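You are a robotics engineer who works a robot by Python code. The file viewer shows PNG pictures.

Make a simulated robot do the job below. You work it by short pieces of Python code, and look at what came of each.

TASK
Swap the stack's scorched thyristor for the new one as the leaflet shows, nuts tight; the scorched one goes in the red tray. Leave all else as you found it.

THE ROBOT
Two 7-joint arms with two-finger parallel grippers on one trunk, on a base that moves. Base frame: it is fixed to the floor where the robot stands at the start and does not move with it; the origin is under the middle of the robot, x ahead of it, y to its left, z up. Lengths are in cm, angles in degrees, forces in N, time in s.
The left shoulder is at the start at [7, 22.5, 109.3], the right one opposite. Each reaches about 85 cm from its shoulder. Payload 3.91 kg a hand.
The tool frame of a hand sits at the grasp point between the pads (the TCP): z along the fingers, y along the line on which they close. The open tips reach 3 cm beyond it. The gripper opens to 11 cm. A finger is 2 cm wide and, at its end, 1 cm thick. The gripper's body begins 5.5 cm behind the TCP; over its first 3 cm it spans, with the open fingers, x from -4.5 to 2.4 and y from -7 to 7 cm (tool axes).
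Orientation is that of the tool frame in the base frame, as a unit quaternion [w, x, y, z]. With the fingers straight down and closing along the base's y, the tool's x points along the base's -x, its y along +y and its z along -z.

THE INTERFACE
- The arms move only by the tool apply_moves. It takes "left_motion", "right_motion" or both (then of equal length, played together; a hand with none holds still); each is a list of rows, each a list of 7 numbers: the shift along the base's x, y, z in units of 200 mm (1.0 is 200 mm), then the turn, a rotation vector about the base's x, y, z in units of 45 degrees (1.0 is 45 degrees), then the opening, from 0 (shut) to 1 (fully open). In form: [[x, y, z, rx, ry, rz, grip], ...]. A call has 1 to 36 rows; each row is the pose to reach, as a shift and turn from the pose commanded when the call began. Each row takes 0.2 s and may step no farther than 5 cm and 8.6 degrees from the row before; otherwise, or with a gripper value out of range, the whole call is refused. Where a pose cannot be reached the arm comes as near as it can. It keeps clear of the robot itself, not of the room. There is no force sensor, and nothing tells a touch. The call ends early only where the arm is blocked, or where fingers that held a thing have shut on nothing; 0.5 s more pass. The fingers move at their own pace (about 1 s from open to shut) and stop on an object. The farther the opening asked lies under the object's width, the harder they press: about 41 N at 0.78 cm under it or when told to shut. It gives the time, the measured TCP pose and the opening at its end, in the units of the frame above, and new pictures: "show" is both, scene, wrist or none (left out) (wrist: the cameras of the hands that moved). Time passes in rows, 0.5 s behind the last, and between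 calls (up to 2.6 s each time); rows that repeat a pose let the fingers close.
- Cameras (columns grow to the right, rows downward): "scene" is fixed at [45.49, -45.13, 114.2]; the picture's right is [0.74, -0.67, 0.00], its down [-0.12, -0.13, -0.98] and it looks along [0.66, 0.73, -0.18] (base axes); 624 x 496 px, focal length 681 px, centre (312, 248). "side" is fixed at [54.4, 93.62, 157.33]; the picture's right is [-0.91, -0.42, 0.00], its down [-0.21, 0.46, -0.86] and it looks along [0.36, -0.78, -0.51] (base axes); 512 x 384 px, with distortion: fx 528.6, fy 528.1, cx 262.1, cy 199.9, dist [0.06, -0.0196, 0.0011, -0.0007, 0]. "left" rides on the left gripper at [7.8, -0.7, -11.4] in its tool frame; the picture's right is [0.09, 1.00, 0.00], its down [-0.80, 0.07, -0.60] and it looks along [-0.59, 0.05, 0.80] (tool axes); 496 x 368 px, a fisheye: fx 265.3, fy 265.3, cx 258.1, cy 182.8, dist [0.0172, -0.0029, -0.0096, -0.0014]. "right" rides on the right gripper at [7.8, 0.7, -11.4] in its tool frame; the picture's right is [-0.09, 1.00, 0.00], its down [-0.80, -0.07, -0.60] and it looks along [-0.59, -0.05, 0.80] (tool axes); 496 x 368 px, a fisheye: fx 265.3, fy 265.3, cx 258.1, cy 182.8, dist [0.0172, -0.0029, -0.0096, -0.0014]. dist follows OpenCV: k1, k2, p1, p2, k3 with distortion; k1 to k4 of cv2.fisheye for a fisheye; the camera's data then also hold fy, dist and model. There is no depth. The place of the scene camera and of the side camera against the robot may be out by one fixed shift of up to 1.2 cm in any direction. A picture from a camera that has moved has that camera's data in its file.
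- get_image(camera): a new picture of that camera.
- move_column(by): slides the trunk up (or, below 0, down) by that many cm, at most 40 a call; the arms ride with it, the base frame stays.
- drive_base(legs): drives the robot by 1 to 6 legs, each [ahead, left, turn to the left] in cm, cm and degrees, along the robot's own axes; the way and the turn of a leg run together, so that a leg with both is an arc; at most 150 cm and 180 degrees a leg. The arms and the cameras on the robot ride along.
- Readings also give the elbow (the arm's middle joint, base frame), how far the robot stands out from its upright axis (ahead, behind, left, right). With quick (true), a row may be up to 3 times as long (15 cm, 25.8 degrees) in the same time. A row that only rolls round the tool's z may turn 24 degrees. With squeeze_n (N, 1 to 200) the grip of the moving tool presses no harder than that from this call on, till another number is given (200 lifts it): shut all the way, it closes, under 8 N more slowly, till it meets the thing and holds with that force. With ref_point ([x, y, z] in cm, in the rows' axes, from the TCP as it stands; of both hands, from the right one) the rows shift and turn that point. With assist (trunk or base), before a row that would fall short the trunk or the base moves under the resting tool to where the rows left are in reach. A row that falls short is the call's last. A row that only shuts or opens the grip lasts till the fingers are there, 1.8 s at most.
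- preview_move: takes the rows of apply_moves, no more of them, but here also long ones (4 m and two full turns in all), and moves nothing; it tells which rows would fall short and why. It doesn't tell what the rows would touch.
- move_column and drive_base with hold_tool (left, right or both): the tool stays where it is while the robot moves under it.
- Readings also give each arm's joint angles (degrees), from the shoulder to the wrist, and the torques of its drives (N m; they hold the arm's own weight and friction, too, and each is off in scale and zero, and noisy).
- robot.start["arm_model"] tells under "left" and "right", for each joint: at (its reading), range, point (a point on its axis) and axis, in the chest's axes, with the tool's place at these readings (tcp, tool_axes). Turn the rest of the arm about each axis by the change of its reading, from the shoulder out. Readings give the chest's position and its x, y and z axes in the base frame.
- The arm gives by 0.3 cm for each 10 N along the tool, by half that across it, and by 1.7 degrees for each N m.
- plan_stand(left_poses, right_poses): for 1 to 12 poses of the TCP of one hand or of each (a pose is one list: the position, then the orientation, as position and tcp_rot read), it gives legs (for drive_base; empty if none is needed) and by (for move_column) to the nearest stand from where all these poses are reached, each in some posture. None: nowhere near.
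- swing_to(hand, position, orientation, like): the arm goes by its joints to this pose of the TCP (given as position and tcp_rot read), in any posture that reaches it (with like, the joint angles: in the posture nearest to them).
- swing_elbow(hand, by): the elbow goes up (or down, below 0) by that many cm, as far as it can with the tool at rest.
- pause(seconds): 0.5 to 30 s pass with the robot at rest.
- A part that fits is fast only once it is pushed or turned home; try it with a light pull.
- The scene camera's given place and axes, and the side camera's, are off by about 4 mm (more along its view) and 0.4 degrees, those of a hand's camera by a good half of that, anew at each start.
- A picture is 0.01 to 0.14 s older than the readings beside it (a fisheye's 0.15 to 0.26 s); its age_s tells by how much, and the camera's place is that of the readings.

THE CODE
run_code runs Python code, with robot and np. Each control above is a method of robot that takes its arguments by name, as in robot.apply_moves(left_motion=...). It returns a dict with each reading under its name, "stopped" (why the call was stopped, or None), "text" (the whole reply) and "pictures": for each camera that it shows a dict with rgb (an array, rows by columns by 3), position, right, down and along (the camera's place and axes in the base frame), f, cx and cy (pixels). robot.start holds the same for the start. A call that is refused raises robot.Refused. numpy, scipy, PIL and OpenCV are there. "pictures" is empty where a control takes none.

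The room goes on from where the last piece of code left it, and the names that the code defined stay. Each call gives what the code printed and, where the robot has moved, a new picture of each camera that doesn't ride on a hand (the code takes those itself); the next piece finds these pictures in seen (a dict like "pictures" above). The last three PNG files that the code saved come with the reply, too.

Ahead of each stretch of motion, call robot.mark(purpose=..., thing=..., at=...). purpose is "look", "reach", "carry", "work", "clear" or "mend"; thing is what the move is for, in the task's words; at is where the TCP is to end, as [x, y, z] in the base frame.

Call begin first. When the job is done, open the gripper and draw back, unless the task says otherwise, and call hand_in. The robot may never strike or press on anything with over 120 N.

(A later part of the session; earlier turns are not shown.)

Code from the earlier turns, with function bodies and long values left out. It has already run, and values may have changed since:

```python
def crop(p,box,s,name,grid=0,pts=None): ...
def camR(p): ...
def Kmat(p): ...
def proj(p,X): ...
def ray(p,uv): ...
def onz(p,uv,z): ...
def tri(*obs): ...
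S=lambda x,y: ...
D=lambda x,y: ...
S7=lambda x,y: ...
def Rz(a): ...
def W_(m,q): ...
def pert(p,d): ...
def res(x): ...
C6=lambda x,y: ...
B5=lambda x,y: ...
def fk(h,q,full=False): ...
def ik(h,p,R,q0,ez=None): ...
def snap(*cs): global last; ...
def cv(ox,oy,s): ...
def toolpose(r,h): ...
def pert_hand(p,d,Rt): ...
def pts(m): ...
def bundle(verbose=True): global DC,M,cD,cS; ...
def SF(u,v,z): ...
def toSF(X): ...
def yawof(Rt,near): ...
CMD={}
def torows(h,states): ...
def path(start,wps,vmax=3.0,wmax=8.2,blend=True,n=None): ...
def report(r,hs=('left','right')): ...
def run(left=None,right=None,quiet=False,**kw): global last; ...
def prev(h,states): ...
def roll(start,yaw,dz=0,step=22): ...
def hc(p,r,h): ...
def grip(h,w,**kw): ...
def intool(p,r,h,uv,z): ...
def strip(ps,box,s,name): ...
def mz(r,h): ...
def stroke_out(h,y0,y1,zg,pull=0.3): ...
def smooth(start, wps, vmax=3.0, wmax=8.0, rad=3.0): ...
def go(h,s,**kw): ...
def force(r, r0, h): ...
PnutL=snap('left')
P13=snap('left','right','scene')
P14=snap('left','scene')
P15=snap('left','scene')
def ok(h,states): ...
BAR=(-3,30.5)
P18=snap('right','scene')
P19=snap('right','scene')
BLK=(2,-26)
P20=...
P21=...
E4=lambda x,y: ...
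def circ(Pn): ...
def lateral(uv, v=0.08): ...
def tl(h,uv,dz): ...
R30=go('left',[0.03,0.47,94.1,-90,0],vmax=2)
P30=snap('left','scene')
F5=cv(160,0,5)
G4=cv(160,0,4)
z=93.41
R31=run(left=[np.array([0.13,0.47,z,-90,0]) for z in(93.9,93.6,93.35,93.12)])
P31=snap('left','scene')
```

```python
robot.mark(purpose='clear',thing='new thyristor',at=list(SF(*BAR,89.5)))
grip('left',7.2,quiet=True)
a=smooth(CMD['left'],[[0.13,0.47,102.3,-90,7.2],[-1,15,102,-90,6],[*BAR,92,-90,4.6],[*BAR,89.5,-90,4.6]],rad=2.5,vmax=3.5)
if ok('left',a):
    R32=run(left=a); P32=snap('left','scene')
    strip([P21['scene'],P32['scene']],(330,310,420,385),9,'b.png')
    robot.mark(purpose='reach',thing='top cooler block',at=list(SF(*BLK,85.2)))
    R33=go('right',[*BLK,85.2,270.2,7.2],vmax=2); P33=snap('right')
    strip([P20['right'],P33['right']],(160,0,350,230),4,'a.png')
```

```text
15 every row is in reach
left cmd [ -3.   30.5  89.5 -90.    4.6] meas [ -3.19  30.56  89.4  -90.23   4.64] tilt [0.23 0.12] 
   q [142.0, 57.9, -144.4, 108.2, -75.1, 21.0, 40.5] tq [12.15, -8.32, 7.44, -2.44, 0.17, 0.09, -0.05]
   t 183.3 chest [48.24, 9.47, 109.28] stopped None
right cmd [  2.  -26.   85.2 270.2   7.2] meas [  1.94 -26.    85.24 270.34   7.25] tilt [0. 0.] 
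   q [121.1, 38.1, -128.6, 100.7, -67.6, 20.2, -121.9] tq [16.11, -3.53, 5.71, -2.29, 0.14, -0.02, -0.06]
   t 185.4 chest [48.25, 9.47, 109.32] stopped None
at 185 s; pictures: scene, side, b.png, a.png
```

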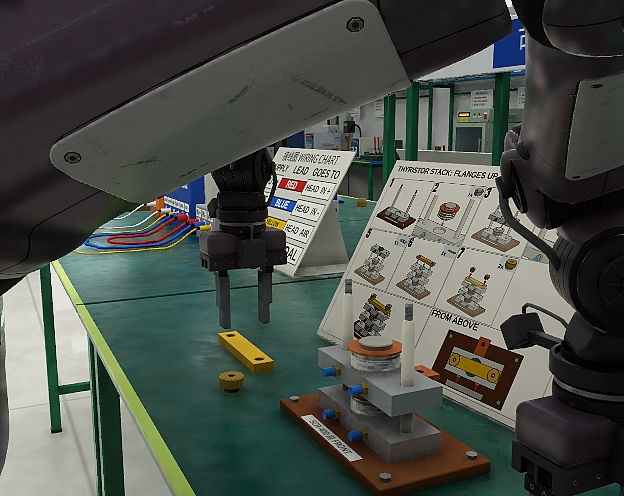

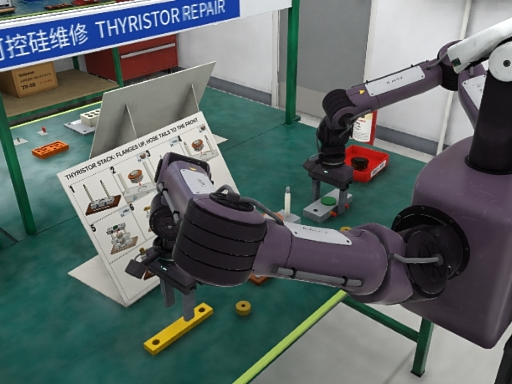

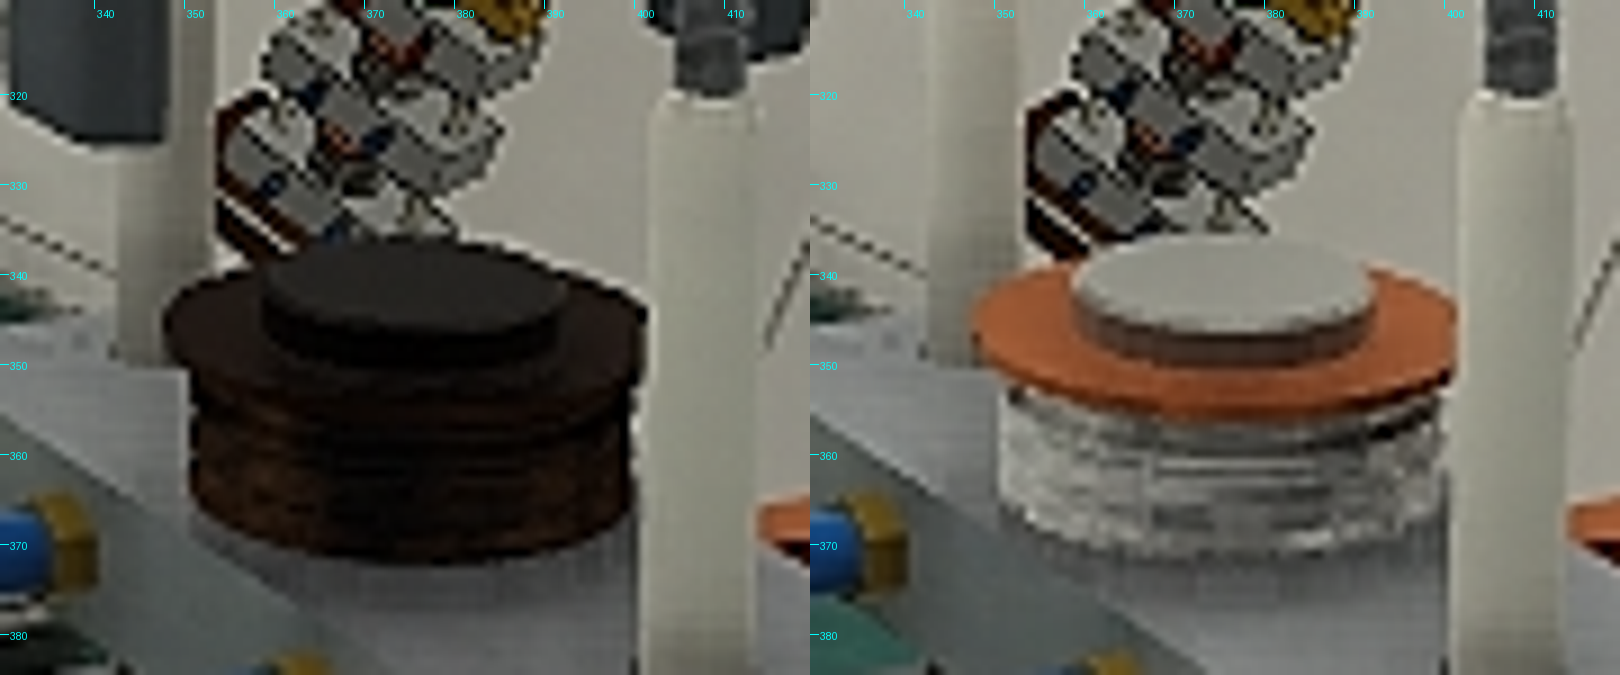

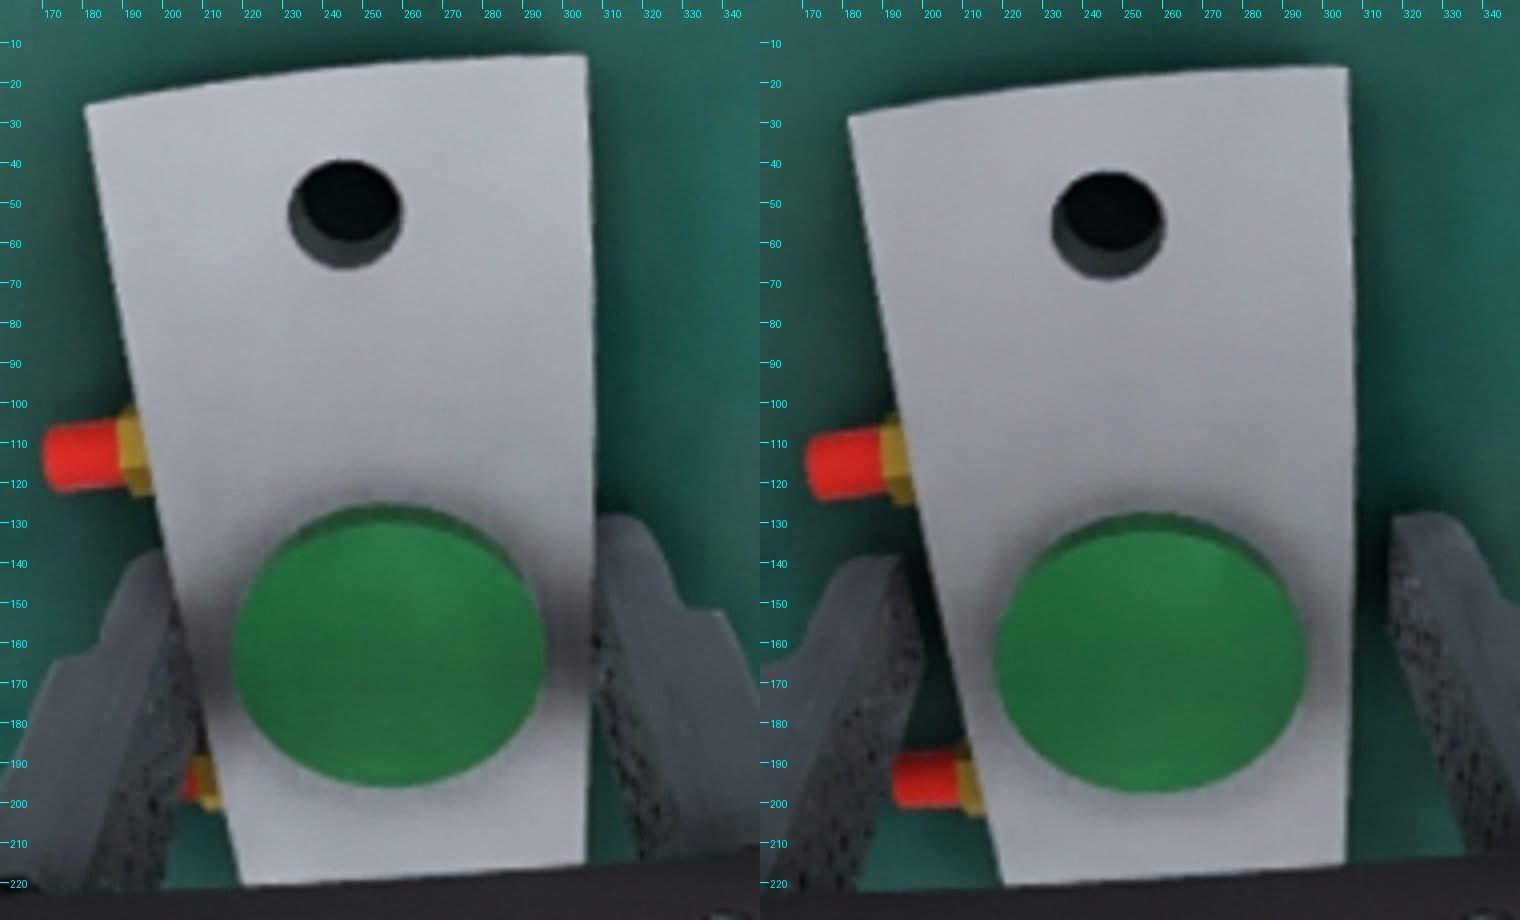

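```python
R34=grip('right',0,squeeze_n=50)
robot.mark(purpose='carry',thing='top cooler block',at=list(SF(0,0.2,95.6)))
a=smooth(CMD['right'],[[*BLK,92,270.2,0],[1,-19,102.8,270.2,0],[-0.03,0.16,102.8,270.2,0],[-0.03,0.16,101.6,270.2,0]],rad=4)
if ok('right',a):
    R35=run(right=a); P35=snap('right','scene')
    strip([P19['right'],P35['right']],(160,0,350,230),4,'a.png')
    strip([P19['scene'],P35['scene']],(305,210,465,390),5,'b.png')
```

```text
right cmd [  2.  -26.   85.2 270.2   0. ] meas [  1.96 -26.03  85.24 270.34   5.57] tilt [-0.09  0.07] 
   q [121.1, 38.0, -128.6, 100.5, -67.7, 20.3, -122.0] tq [15.32, -2.87, 5.44, -1.82, 0.03, 0.15, -0.1]
   t 186.7 chest [48.24, 9.47, 109.32] stopped None
16 every row is in reach
right cmd [ -0.03   0.16 101.6  270.2    0.  ] meas [  0.04   0.28 101.65 270.25   5.57] tilt [-0.32 -0.05] 
   q [137.2, -3.0, -118.9, 80.1, -68.1, 51.7, -99.5] tq [16.99, 5.02, 4.03, -7.07, -0.01, -0.14, -0.1]
   t 190.4 chest [48.35, 9.52, 109.24] stopped None
at 190 s; pictures: scene, side, a.png, b.png
```

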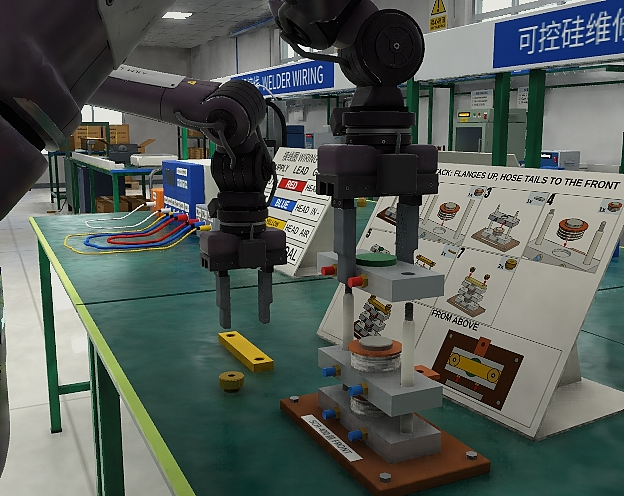

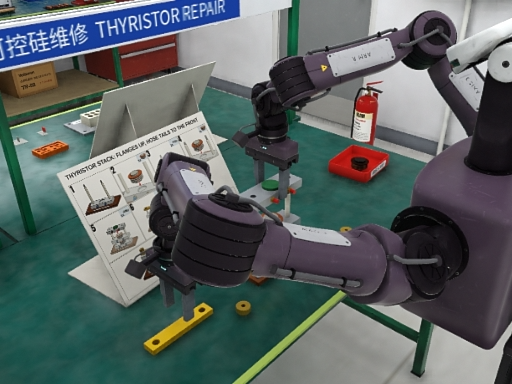

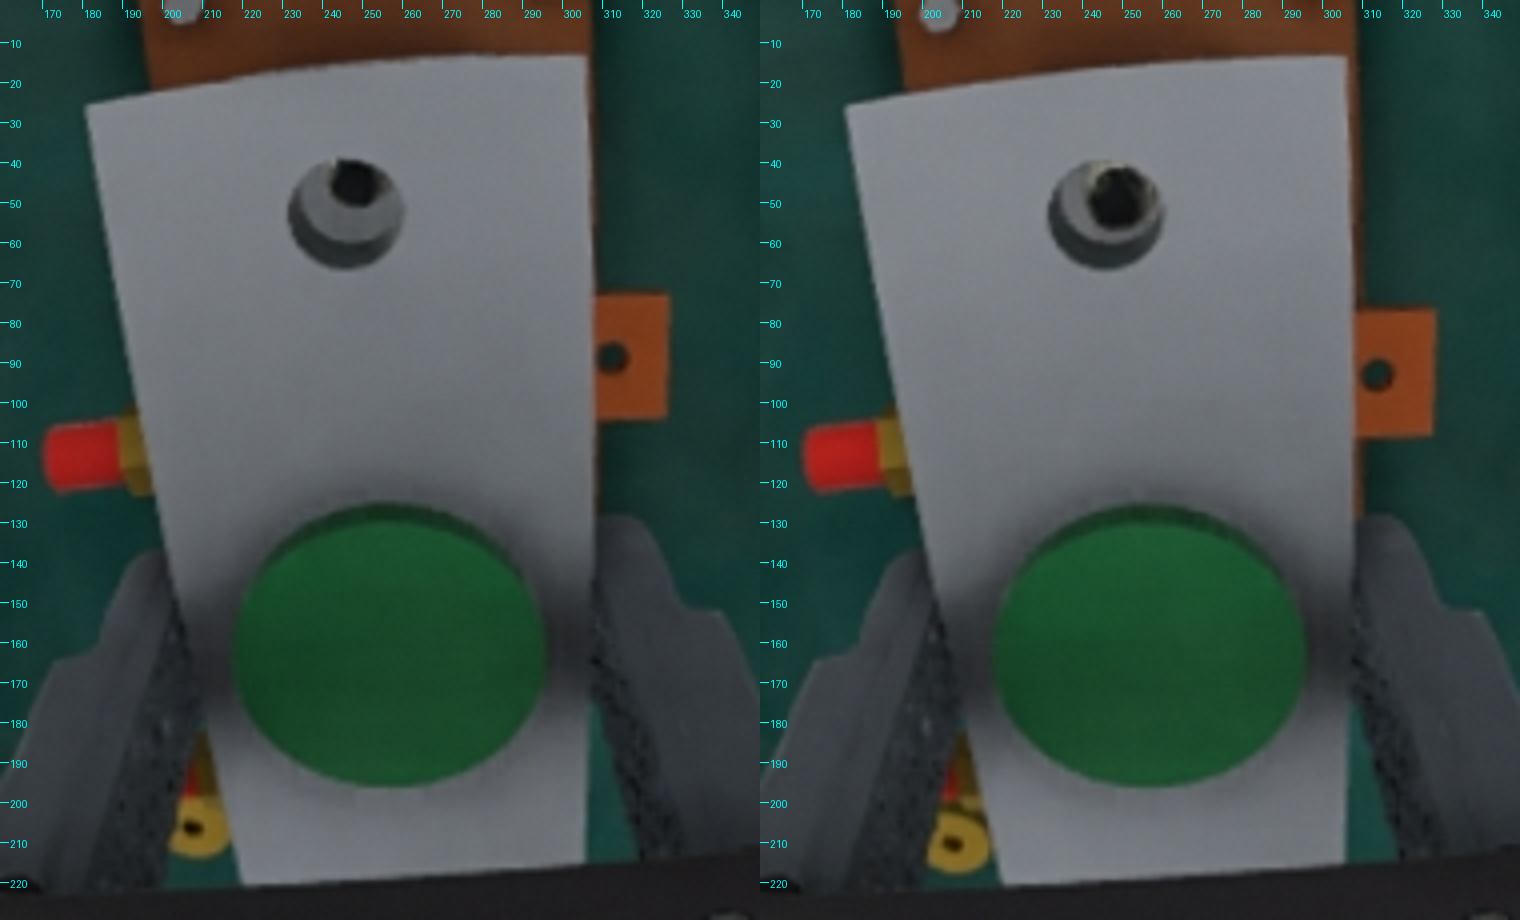

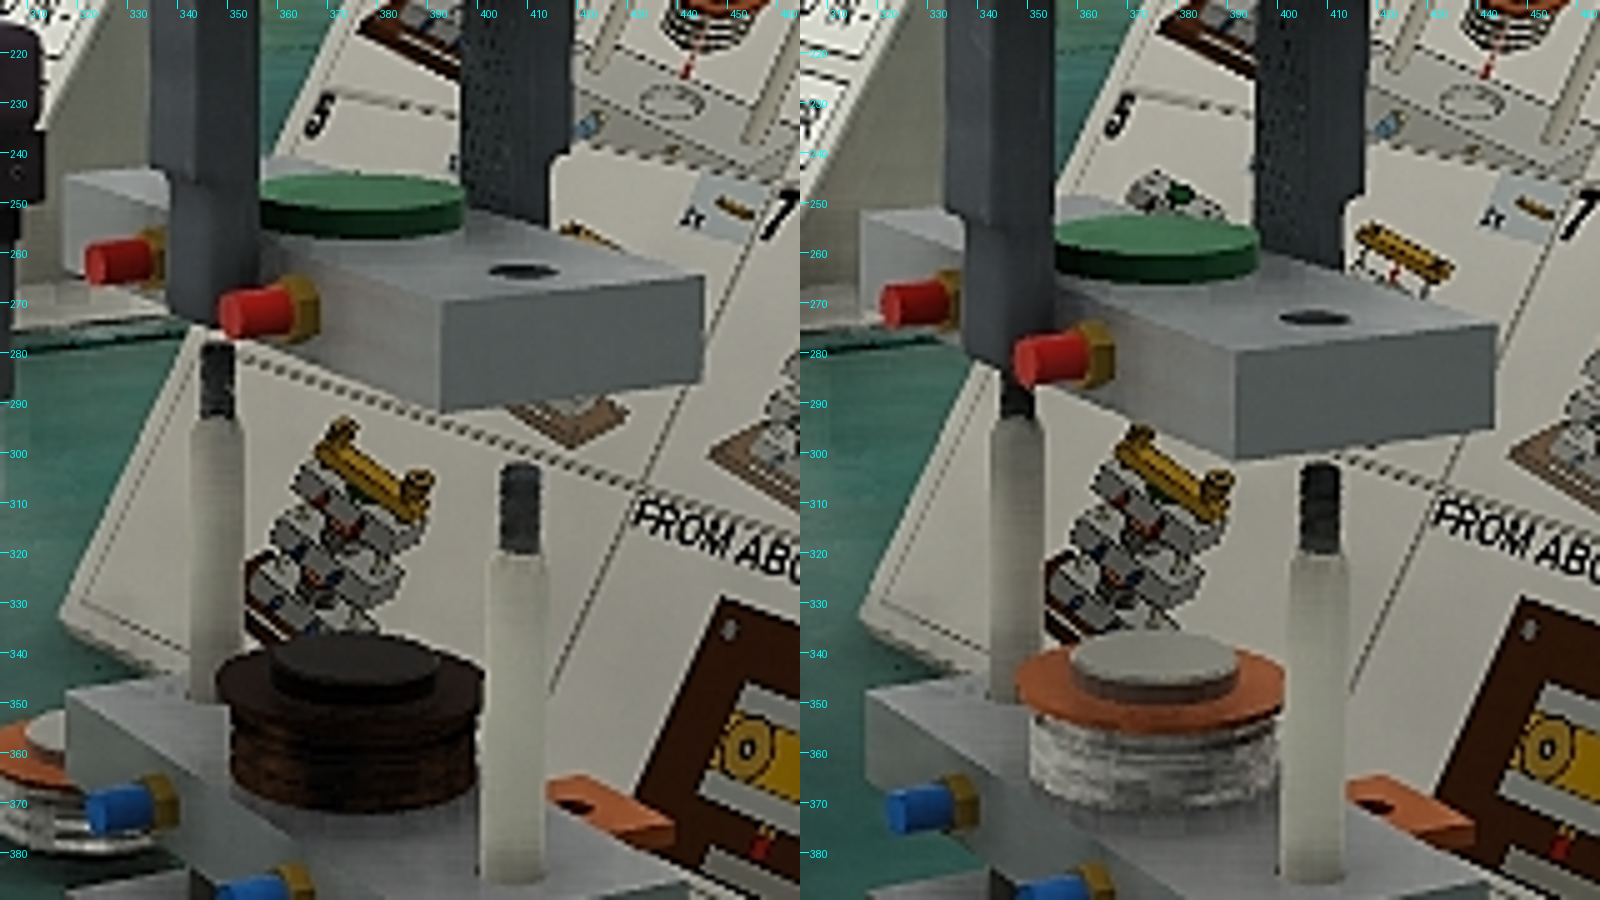

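```python
a=[np.array([-0.03,0.03,z,270.2,0]) for z in(101.3,100.7,100.0,99.4,98.9,98.5)]
R36=run(right=a); F=force(R36,R35,'right'); print(F)
if F[2]<8 and R36['right_position'][2]<98.75:
    R37=go('right',[-0.03,0.03,95.52,270.2,0],vmax=1.0); print(force(R37,R35,'right'))
P37=snap('right','scene')
strip([P18['right'],P37['right']],(160,0,350,230),4,'a.png')
strip([P18['scene'],P37['scene']],(305,260,465,400),5,'b.png')
```

```text
right cmd [ -0.03   0.03  98.5  270.2    0.  ] meas [ -0.05   0.07  98.6  270.09   5.57] tilt [-0.3  -0.21] 
   q [133.8, -1.9, -118.7, 82.7, -66.2, 47.2, -97.0] tq [17.19, 3.68, 4.9, -6.97, 0.38, -0.1, -0.04]
   t 192.0 chest [48.36, 9.53, 109.24] stopped None
[ 0.34 -2.24  0.35]
right cmd [ -0.03   0.03  95.52 270.2    0.  ] meas [ -0.07   0.21  95.67 270.09   5.57] tilt [-0.23 -0.12] 
   q [130.6, -1.5, -119.0, 84.3, -64.3, 43.2, -95.1] tq [15.68, 3.04, 5.31, -5.55, 0.73, -0.09, -0.07]
   t 193.2 chest [48.33, 9.49, 109.25] stopped None
[ 1.08 -3.93  3.91]
at 193 s; pictures: scene, side, a.png, b.png
```

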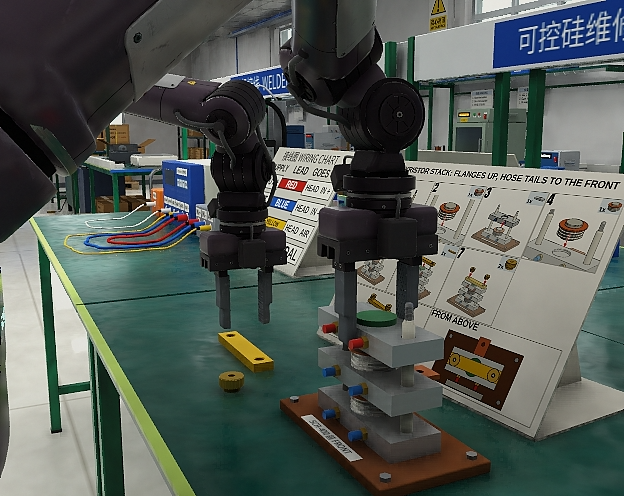

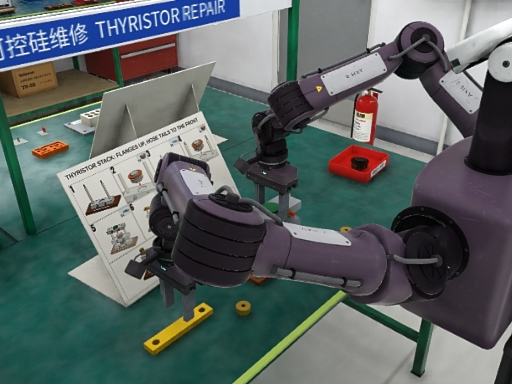

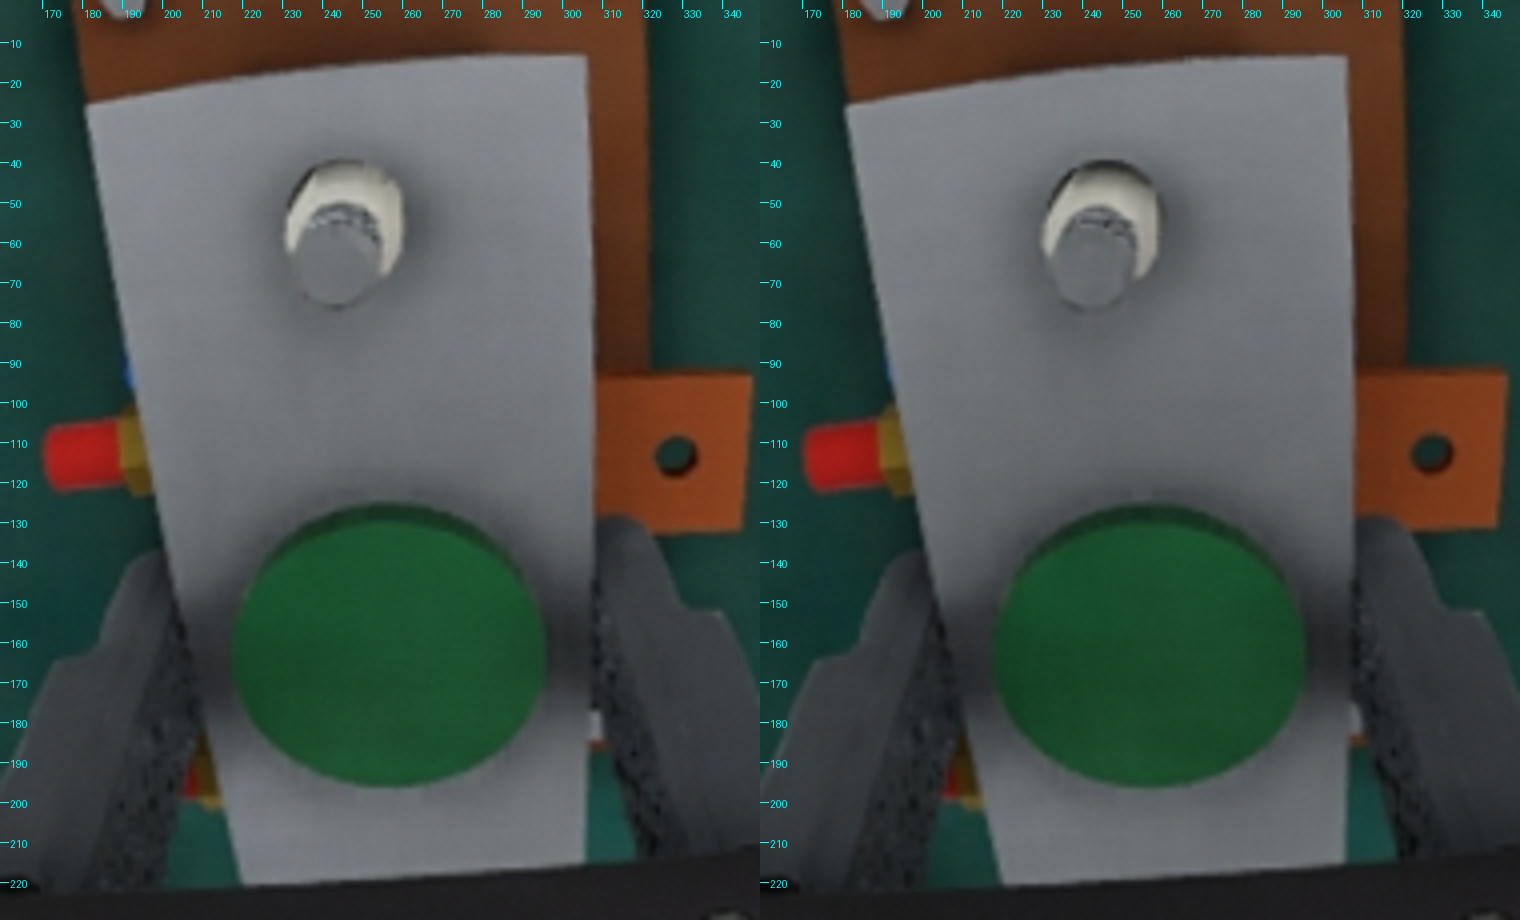

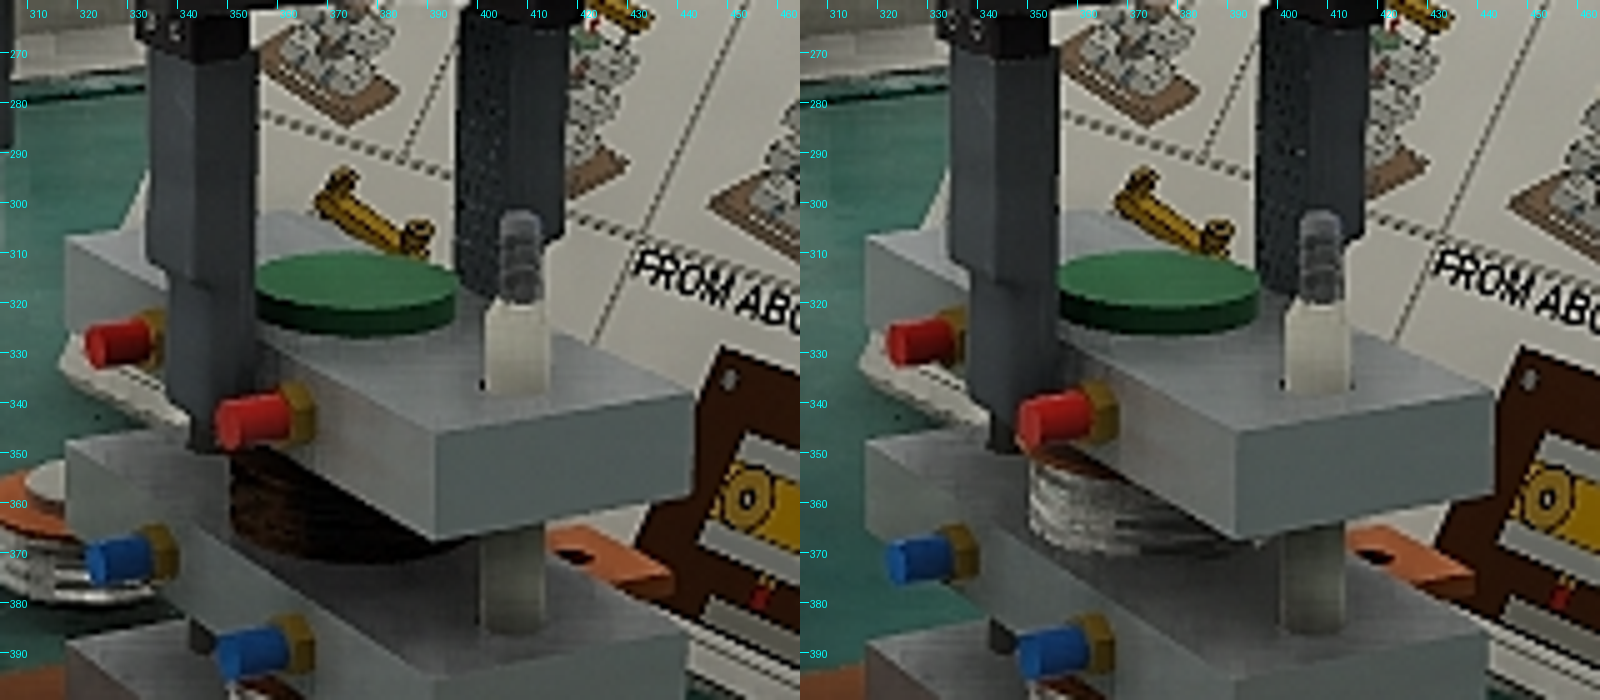

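```python
robot.mark(purpose='clear',thing='top cooler block',at=list(SF(-6,-22,106)))
grip('right',7.2,quiet=True)
a=smooth(CMD['right'],[[-0.03,0.03,103,270.2,7.2],[-6,-22,106,315,4.6]],rad=2.5,vmax=3.5)
assert ok('right',a); run(right=a)
robot.mark(purpose='reach',thing='yellow clamp bar',at=list(SF(*BAR,85.2)))
go('left',[*BAR,85.25,-90,4.6],vmax=2)
R38=grip('left',0,squeeze_n=45)
assert R38['left_grip_width']>2.6
robot.mark(purpose='carry',thing='yellow clamp bar',at=list(SF(0,0.05,98.2)))
a=smooth(CMD['left'],[[*BAR,91,-90,0],[-1,19,102.8,-90,0],[0.08,0,102.8,-90,0],[0.08,0,101.7,-90,0]],rad=4)
if ok('left',a):
    R39=run(left=a); P39=snap('left','scene')
    strip([P15['left'],P39['left']],(160,0,350,230),4,'a.png')
    strip([P15['scene'],P39['scene']],(305,210,465,390),5,'b.png')
```

```text
11 every row is in reach
right cmd [ -6.  -22.  106.  315.    4.6] meas [ -5.86 -21.99 106.03 315.17   4.55] tilt [-0.33  0.08] 
   q [159.7, 30.7, -133.9, 111.3, -71.2, 52.3, -159.1] tq [10.67, -3.0, 3.51, -5.61, 0.15, -0.1, -0.11]
   t 197.7 chest [48.24, 9.63, 109.31] stopped None
left cmd [ -3.    30.5   85.25 -90.     4.6 ] meas [ -3.1   30.62  85.21 -90.23   4.64] tilt [0.07 0.09] 
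   q [132.2, 61.0, -139.0, 107.7, -73.9, 14.6, 40.2] tq [13.31, -7.1, 7.34, -1.47, 0.21, 0.08, -0.06]
   t 199.0 chest [48.25, 9.64, 109.27] stopped None
left cmd [ -3.    30.5   85.25 -90.     0.  ] meas [ -3.09  30.59  85.22 -90.23   2.75] tilt [0.07 0.09] 
   q [132.1, 61.0, -139.0, 107.6, -74.0, 14.7, 40.2] tq [12.64, -7.32, 7.32, -1.91, -0.11, 0.11, -0.06]
   t 200.2 chest [48.24, 9.62, 109.27] stopped None
16 every row is in reach
left cmd [  0.08   0.   101.7  -90.     0.  ] meas [  0.    -0.04 101.62 -90.23   2.75] tilt [0.07 0.09] 
   q [138.7, 11.7, -120.3, 91.8, -70.8, 46.6, 75.0] tq [16.45, 3.7, 6.19, -5.83, 0.16, -0.02, -0.05]
   t 203.9 chest [48.32, 9.35, 109.15] stopped None
at 204 s; pictures: scene, side, a.png, b.png
```

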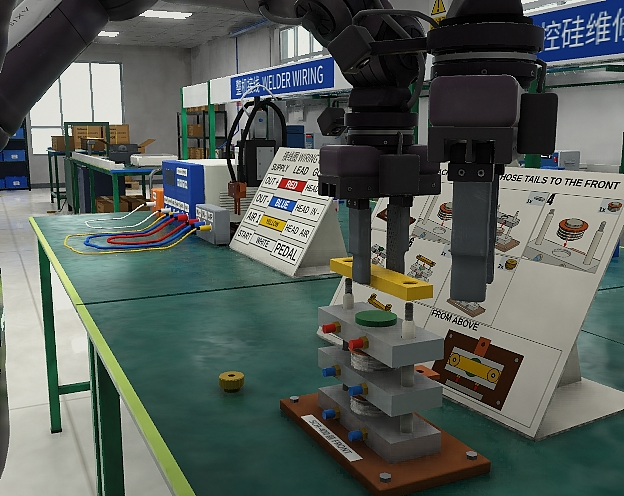

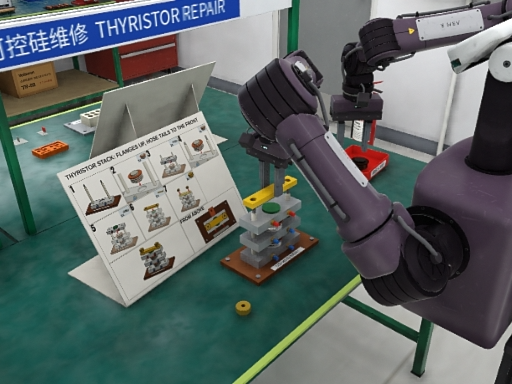

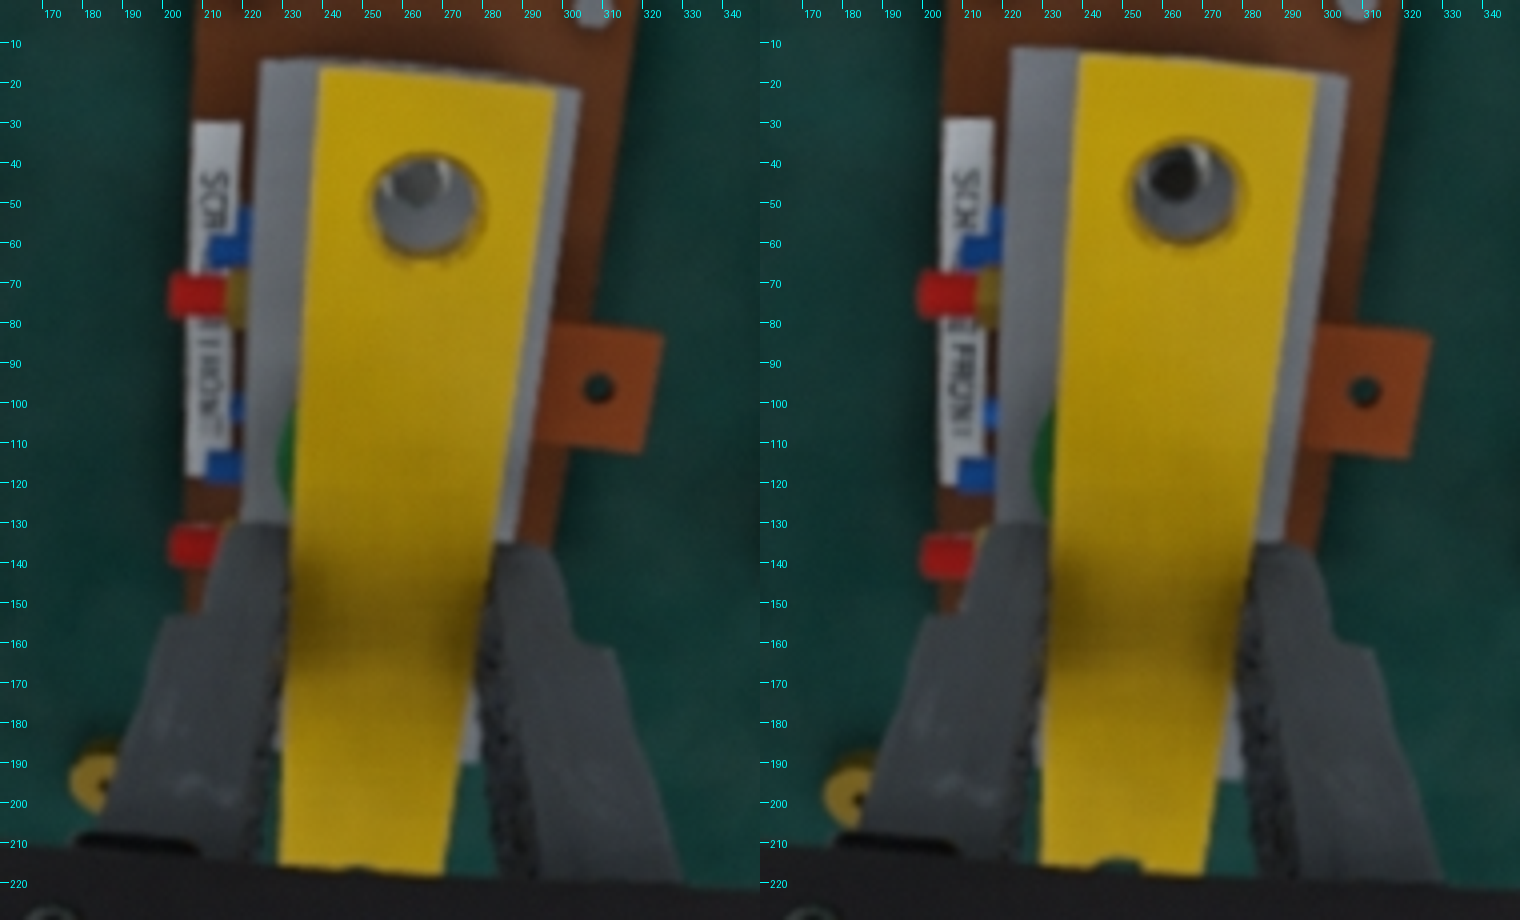

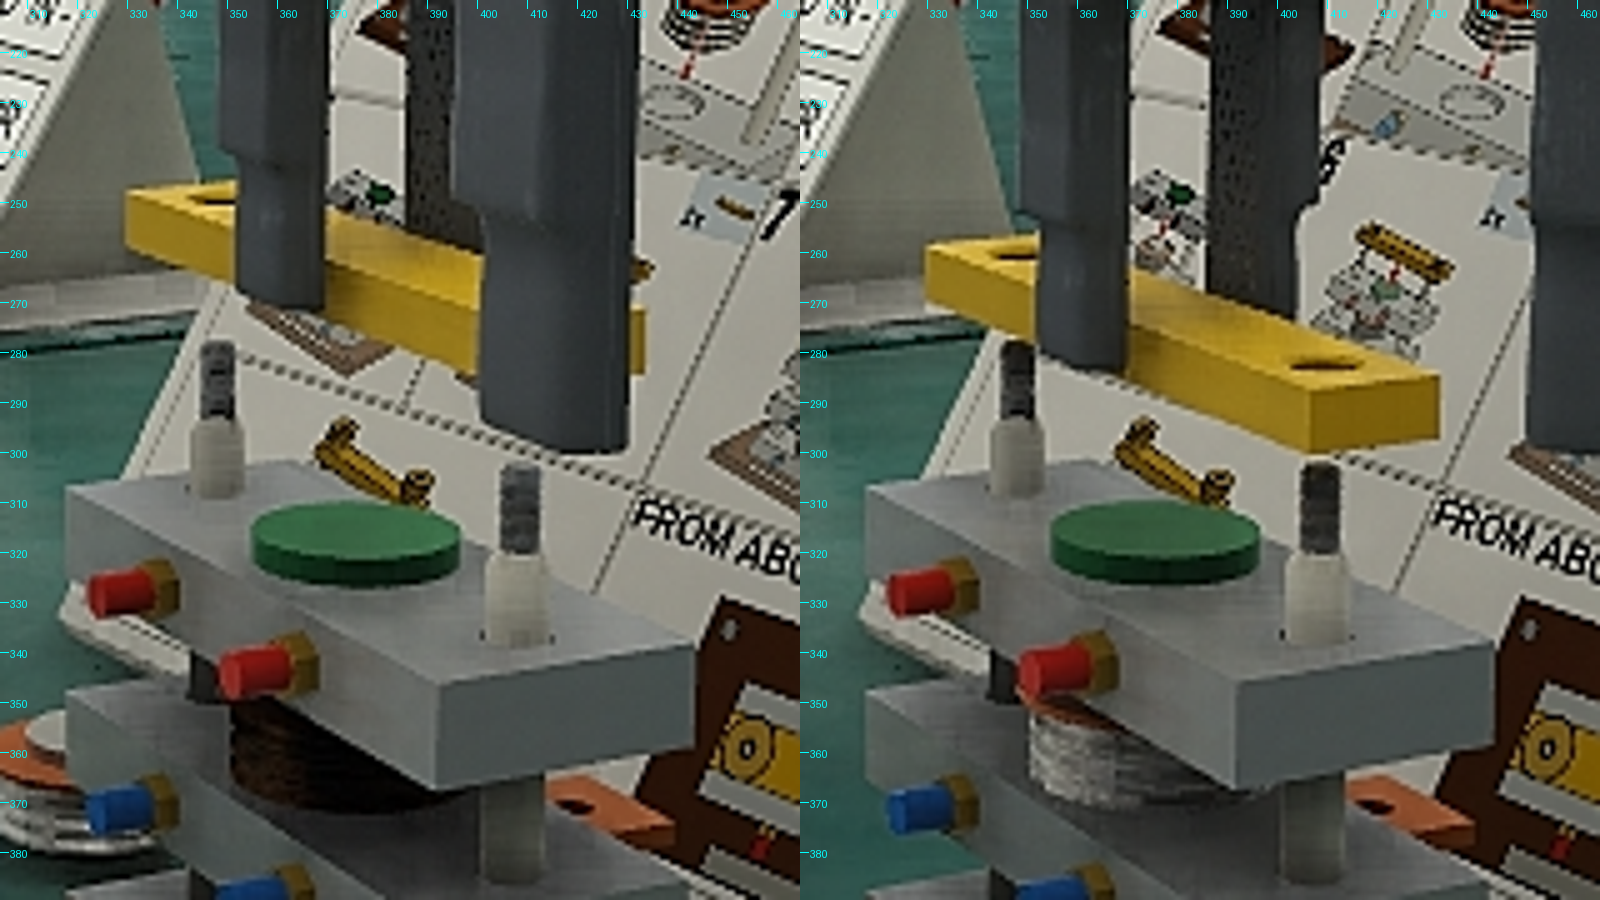

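```python
hole=tl('left',E4(1186,196),2.05); stud=tl('left',E4(1174,176),101.65-97.75); print(hole,stud,stud-hole)
d=stud-hole
tgt=[0.08+d[1]*.7,0+d[0]*.8]; print(tgt)
assert np.abs(d[:2]).max()<.3
R40=run(left=[np.array([*tgt,z,-90,0]) for z in(101.4,100.8,100.1,99.5,99.0,98.55,98.25)]); print(force(R40,R39,'left'))
P40=snap('left','scene')
strip([P14['left'],P40['left']],(160,0,350,230),4,'a.png')
strip([P14['scene'],P40['scene']],(305,250,465,390),5,'b.png')
```

```text
[ 6.   -0.09  2.05] [ 6.03 -0.21  3.9 ] [ 0.03 -0.11  1.85]
[np.float64(-0.00010298164627321749), np.float64(0.020345097321337848)]
left cmd [ -0.     0.02  98.25 -90.     0.  ] meas [  0.12  -0.11  98.27 -90.17   2.75] tilt [-0.09  0.07] 
   q [134.6, 12.9, -120.0, 94.4, -68.5, 41.6, 77.8] tq [16.92, 2.83, 5.8, -5.84, -0.33, -0.11, -0.13]
   t 205.6 chest [48.33, 9.39, 109.21] stopped None
[ 0.29 -1.81 -0.62]
at 206 s; pictures: scene, side, a.png, b.png
```

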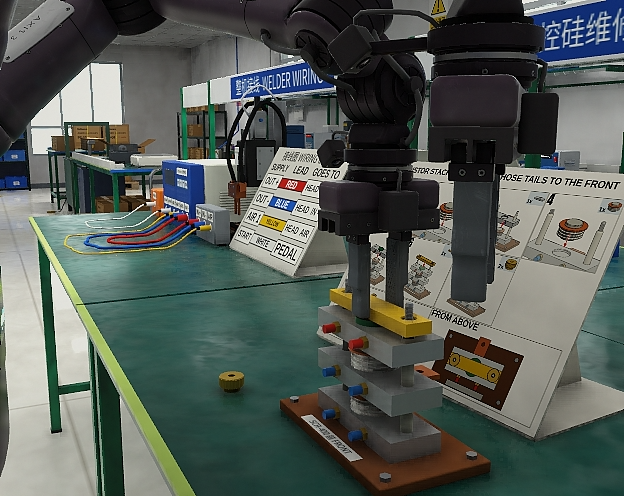

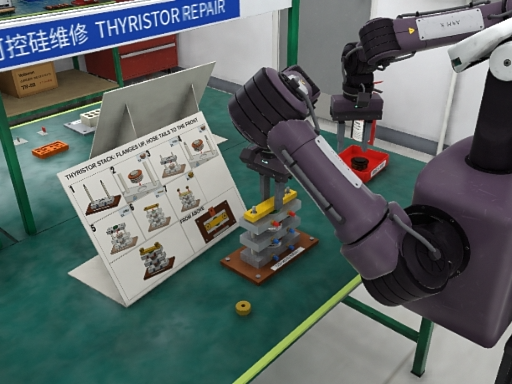

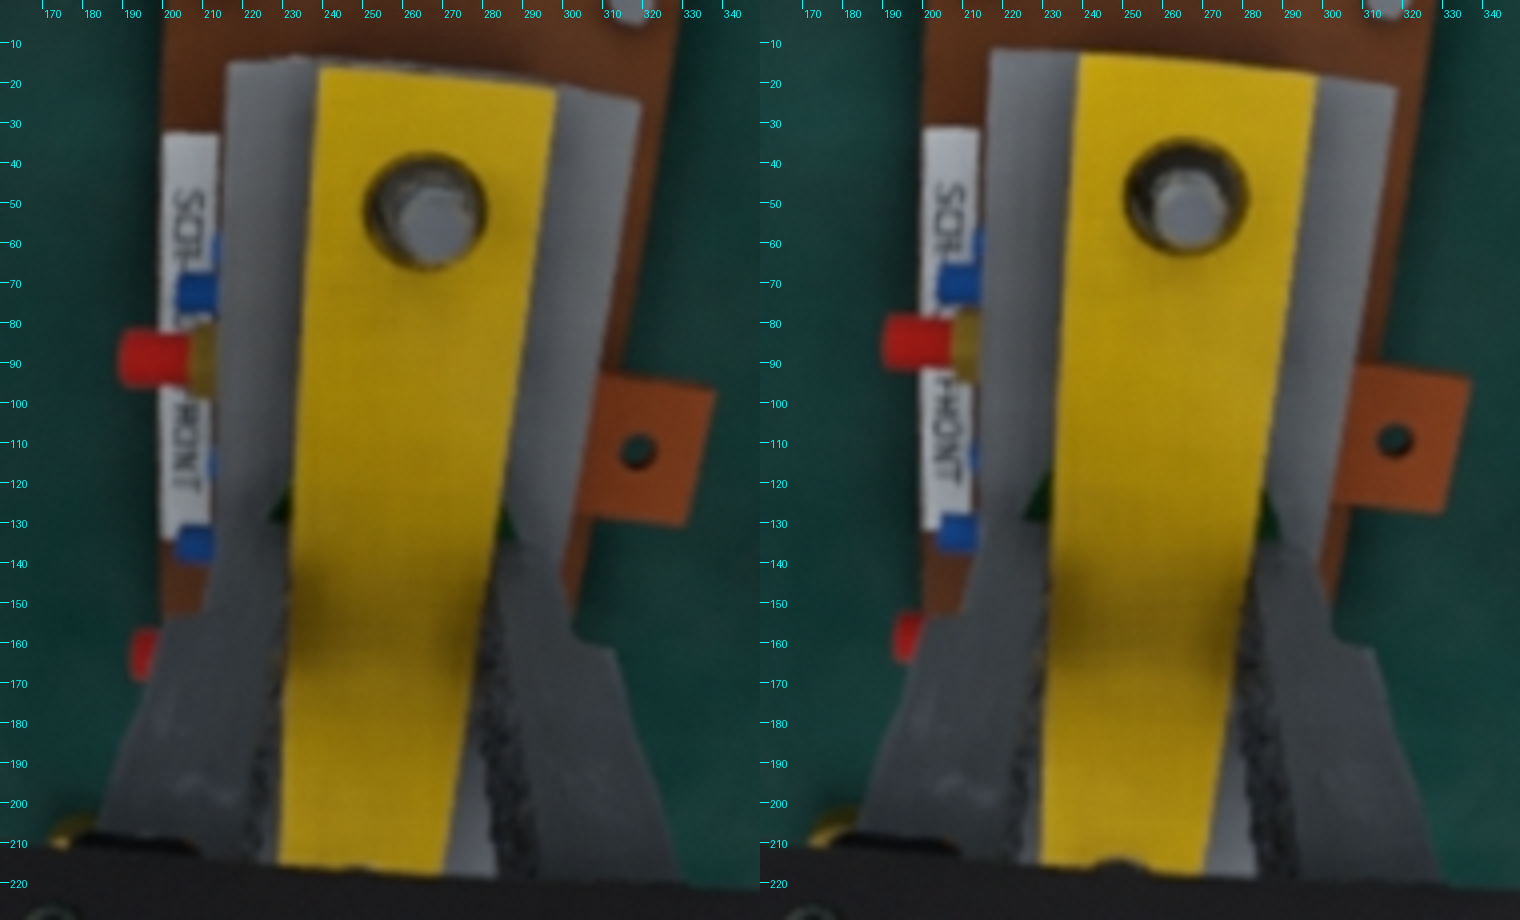

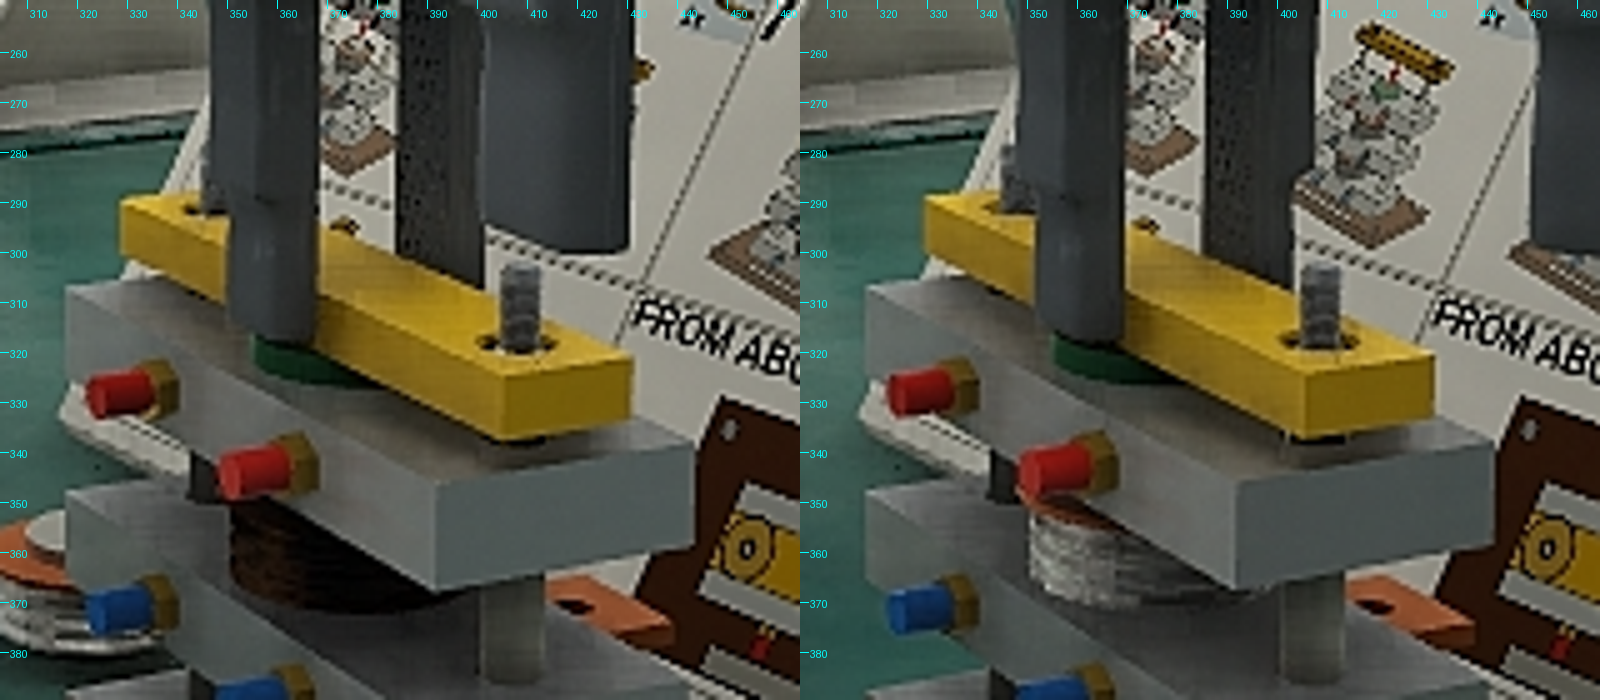

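```python
robot.mark(purpose='clear',thing='yellow clamp bar',at=list(SF(0,0,102.5)))
grip('left',4.6,quiet=True)
robot.mark(purpose='reach',thing='left nut',at=list(SF(-9.1,19.1,85.45)))
a=smooth(CMD['left'],[[*tgt,103,-90,4.6],[-7,15,102,-45,4.6],[-9,19,90,0,4.6],[-9,19,85.52,0,4.6]],rad=2.2,vmax=3.2)
assert ok('left',a); R41=run(left=a); P41=snap('left','scene')
strip([PnutL['left'],P41['left']],(200,100,320,210),6,'a.png')
strip([P13['scene'],P41['scene']],(305,250,465,390),5,'b.png')
```

```text
16 every row is in reach
left cmd [-9.   19.   85.52  0.    4.6 ] meas [-8.94 19.07 85.37 -0.26  4.55] tilt [-0.06 -0.36] 
   q [130.7, 53.6, -132.3, 126.4, -69.8, 13.7, 156.6] tq [12.52, -3.91, 6.82, -1.44, 0.01, 0.16, -0.03]
   t 211.4 chest [48.18, 9.53, 109.34] stopped None
at 211 s; pictures: scene, side, a.png, b.png
```

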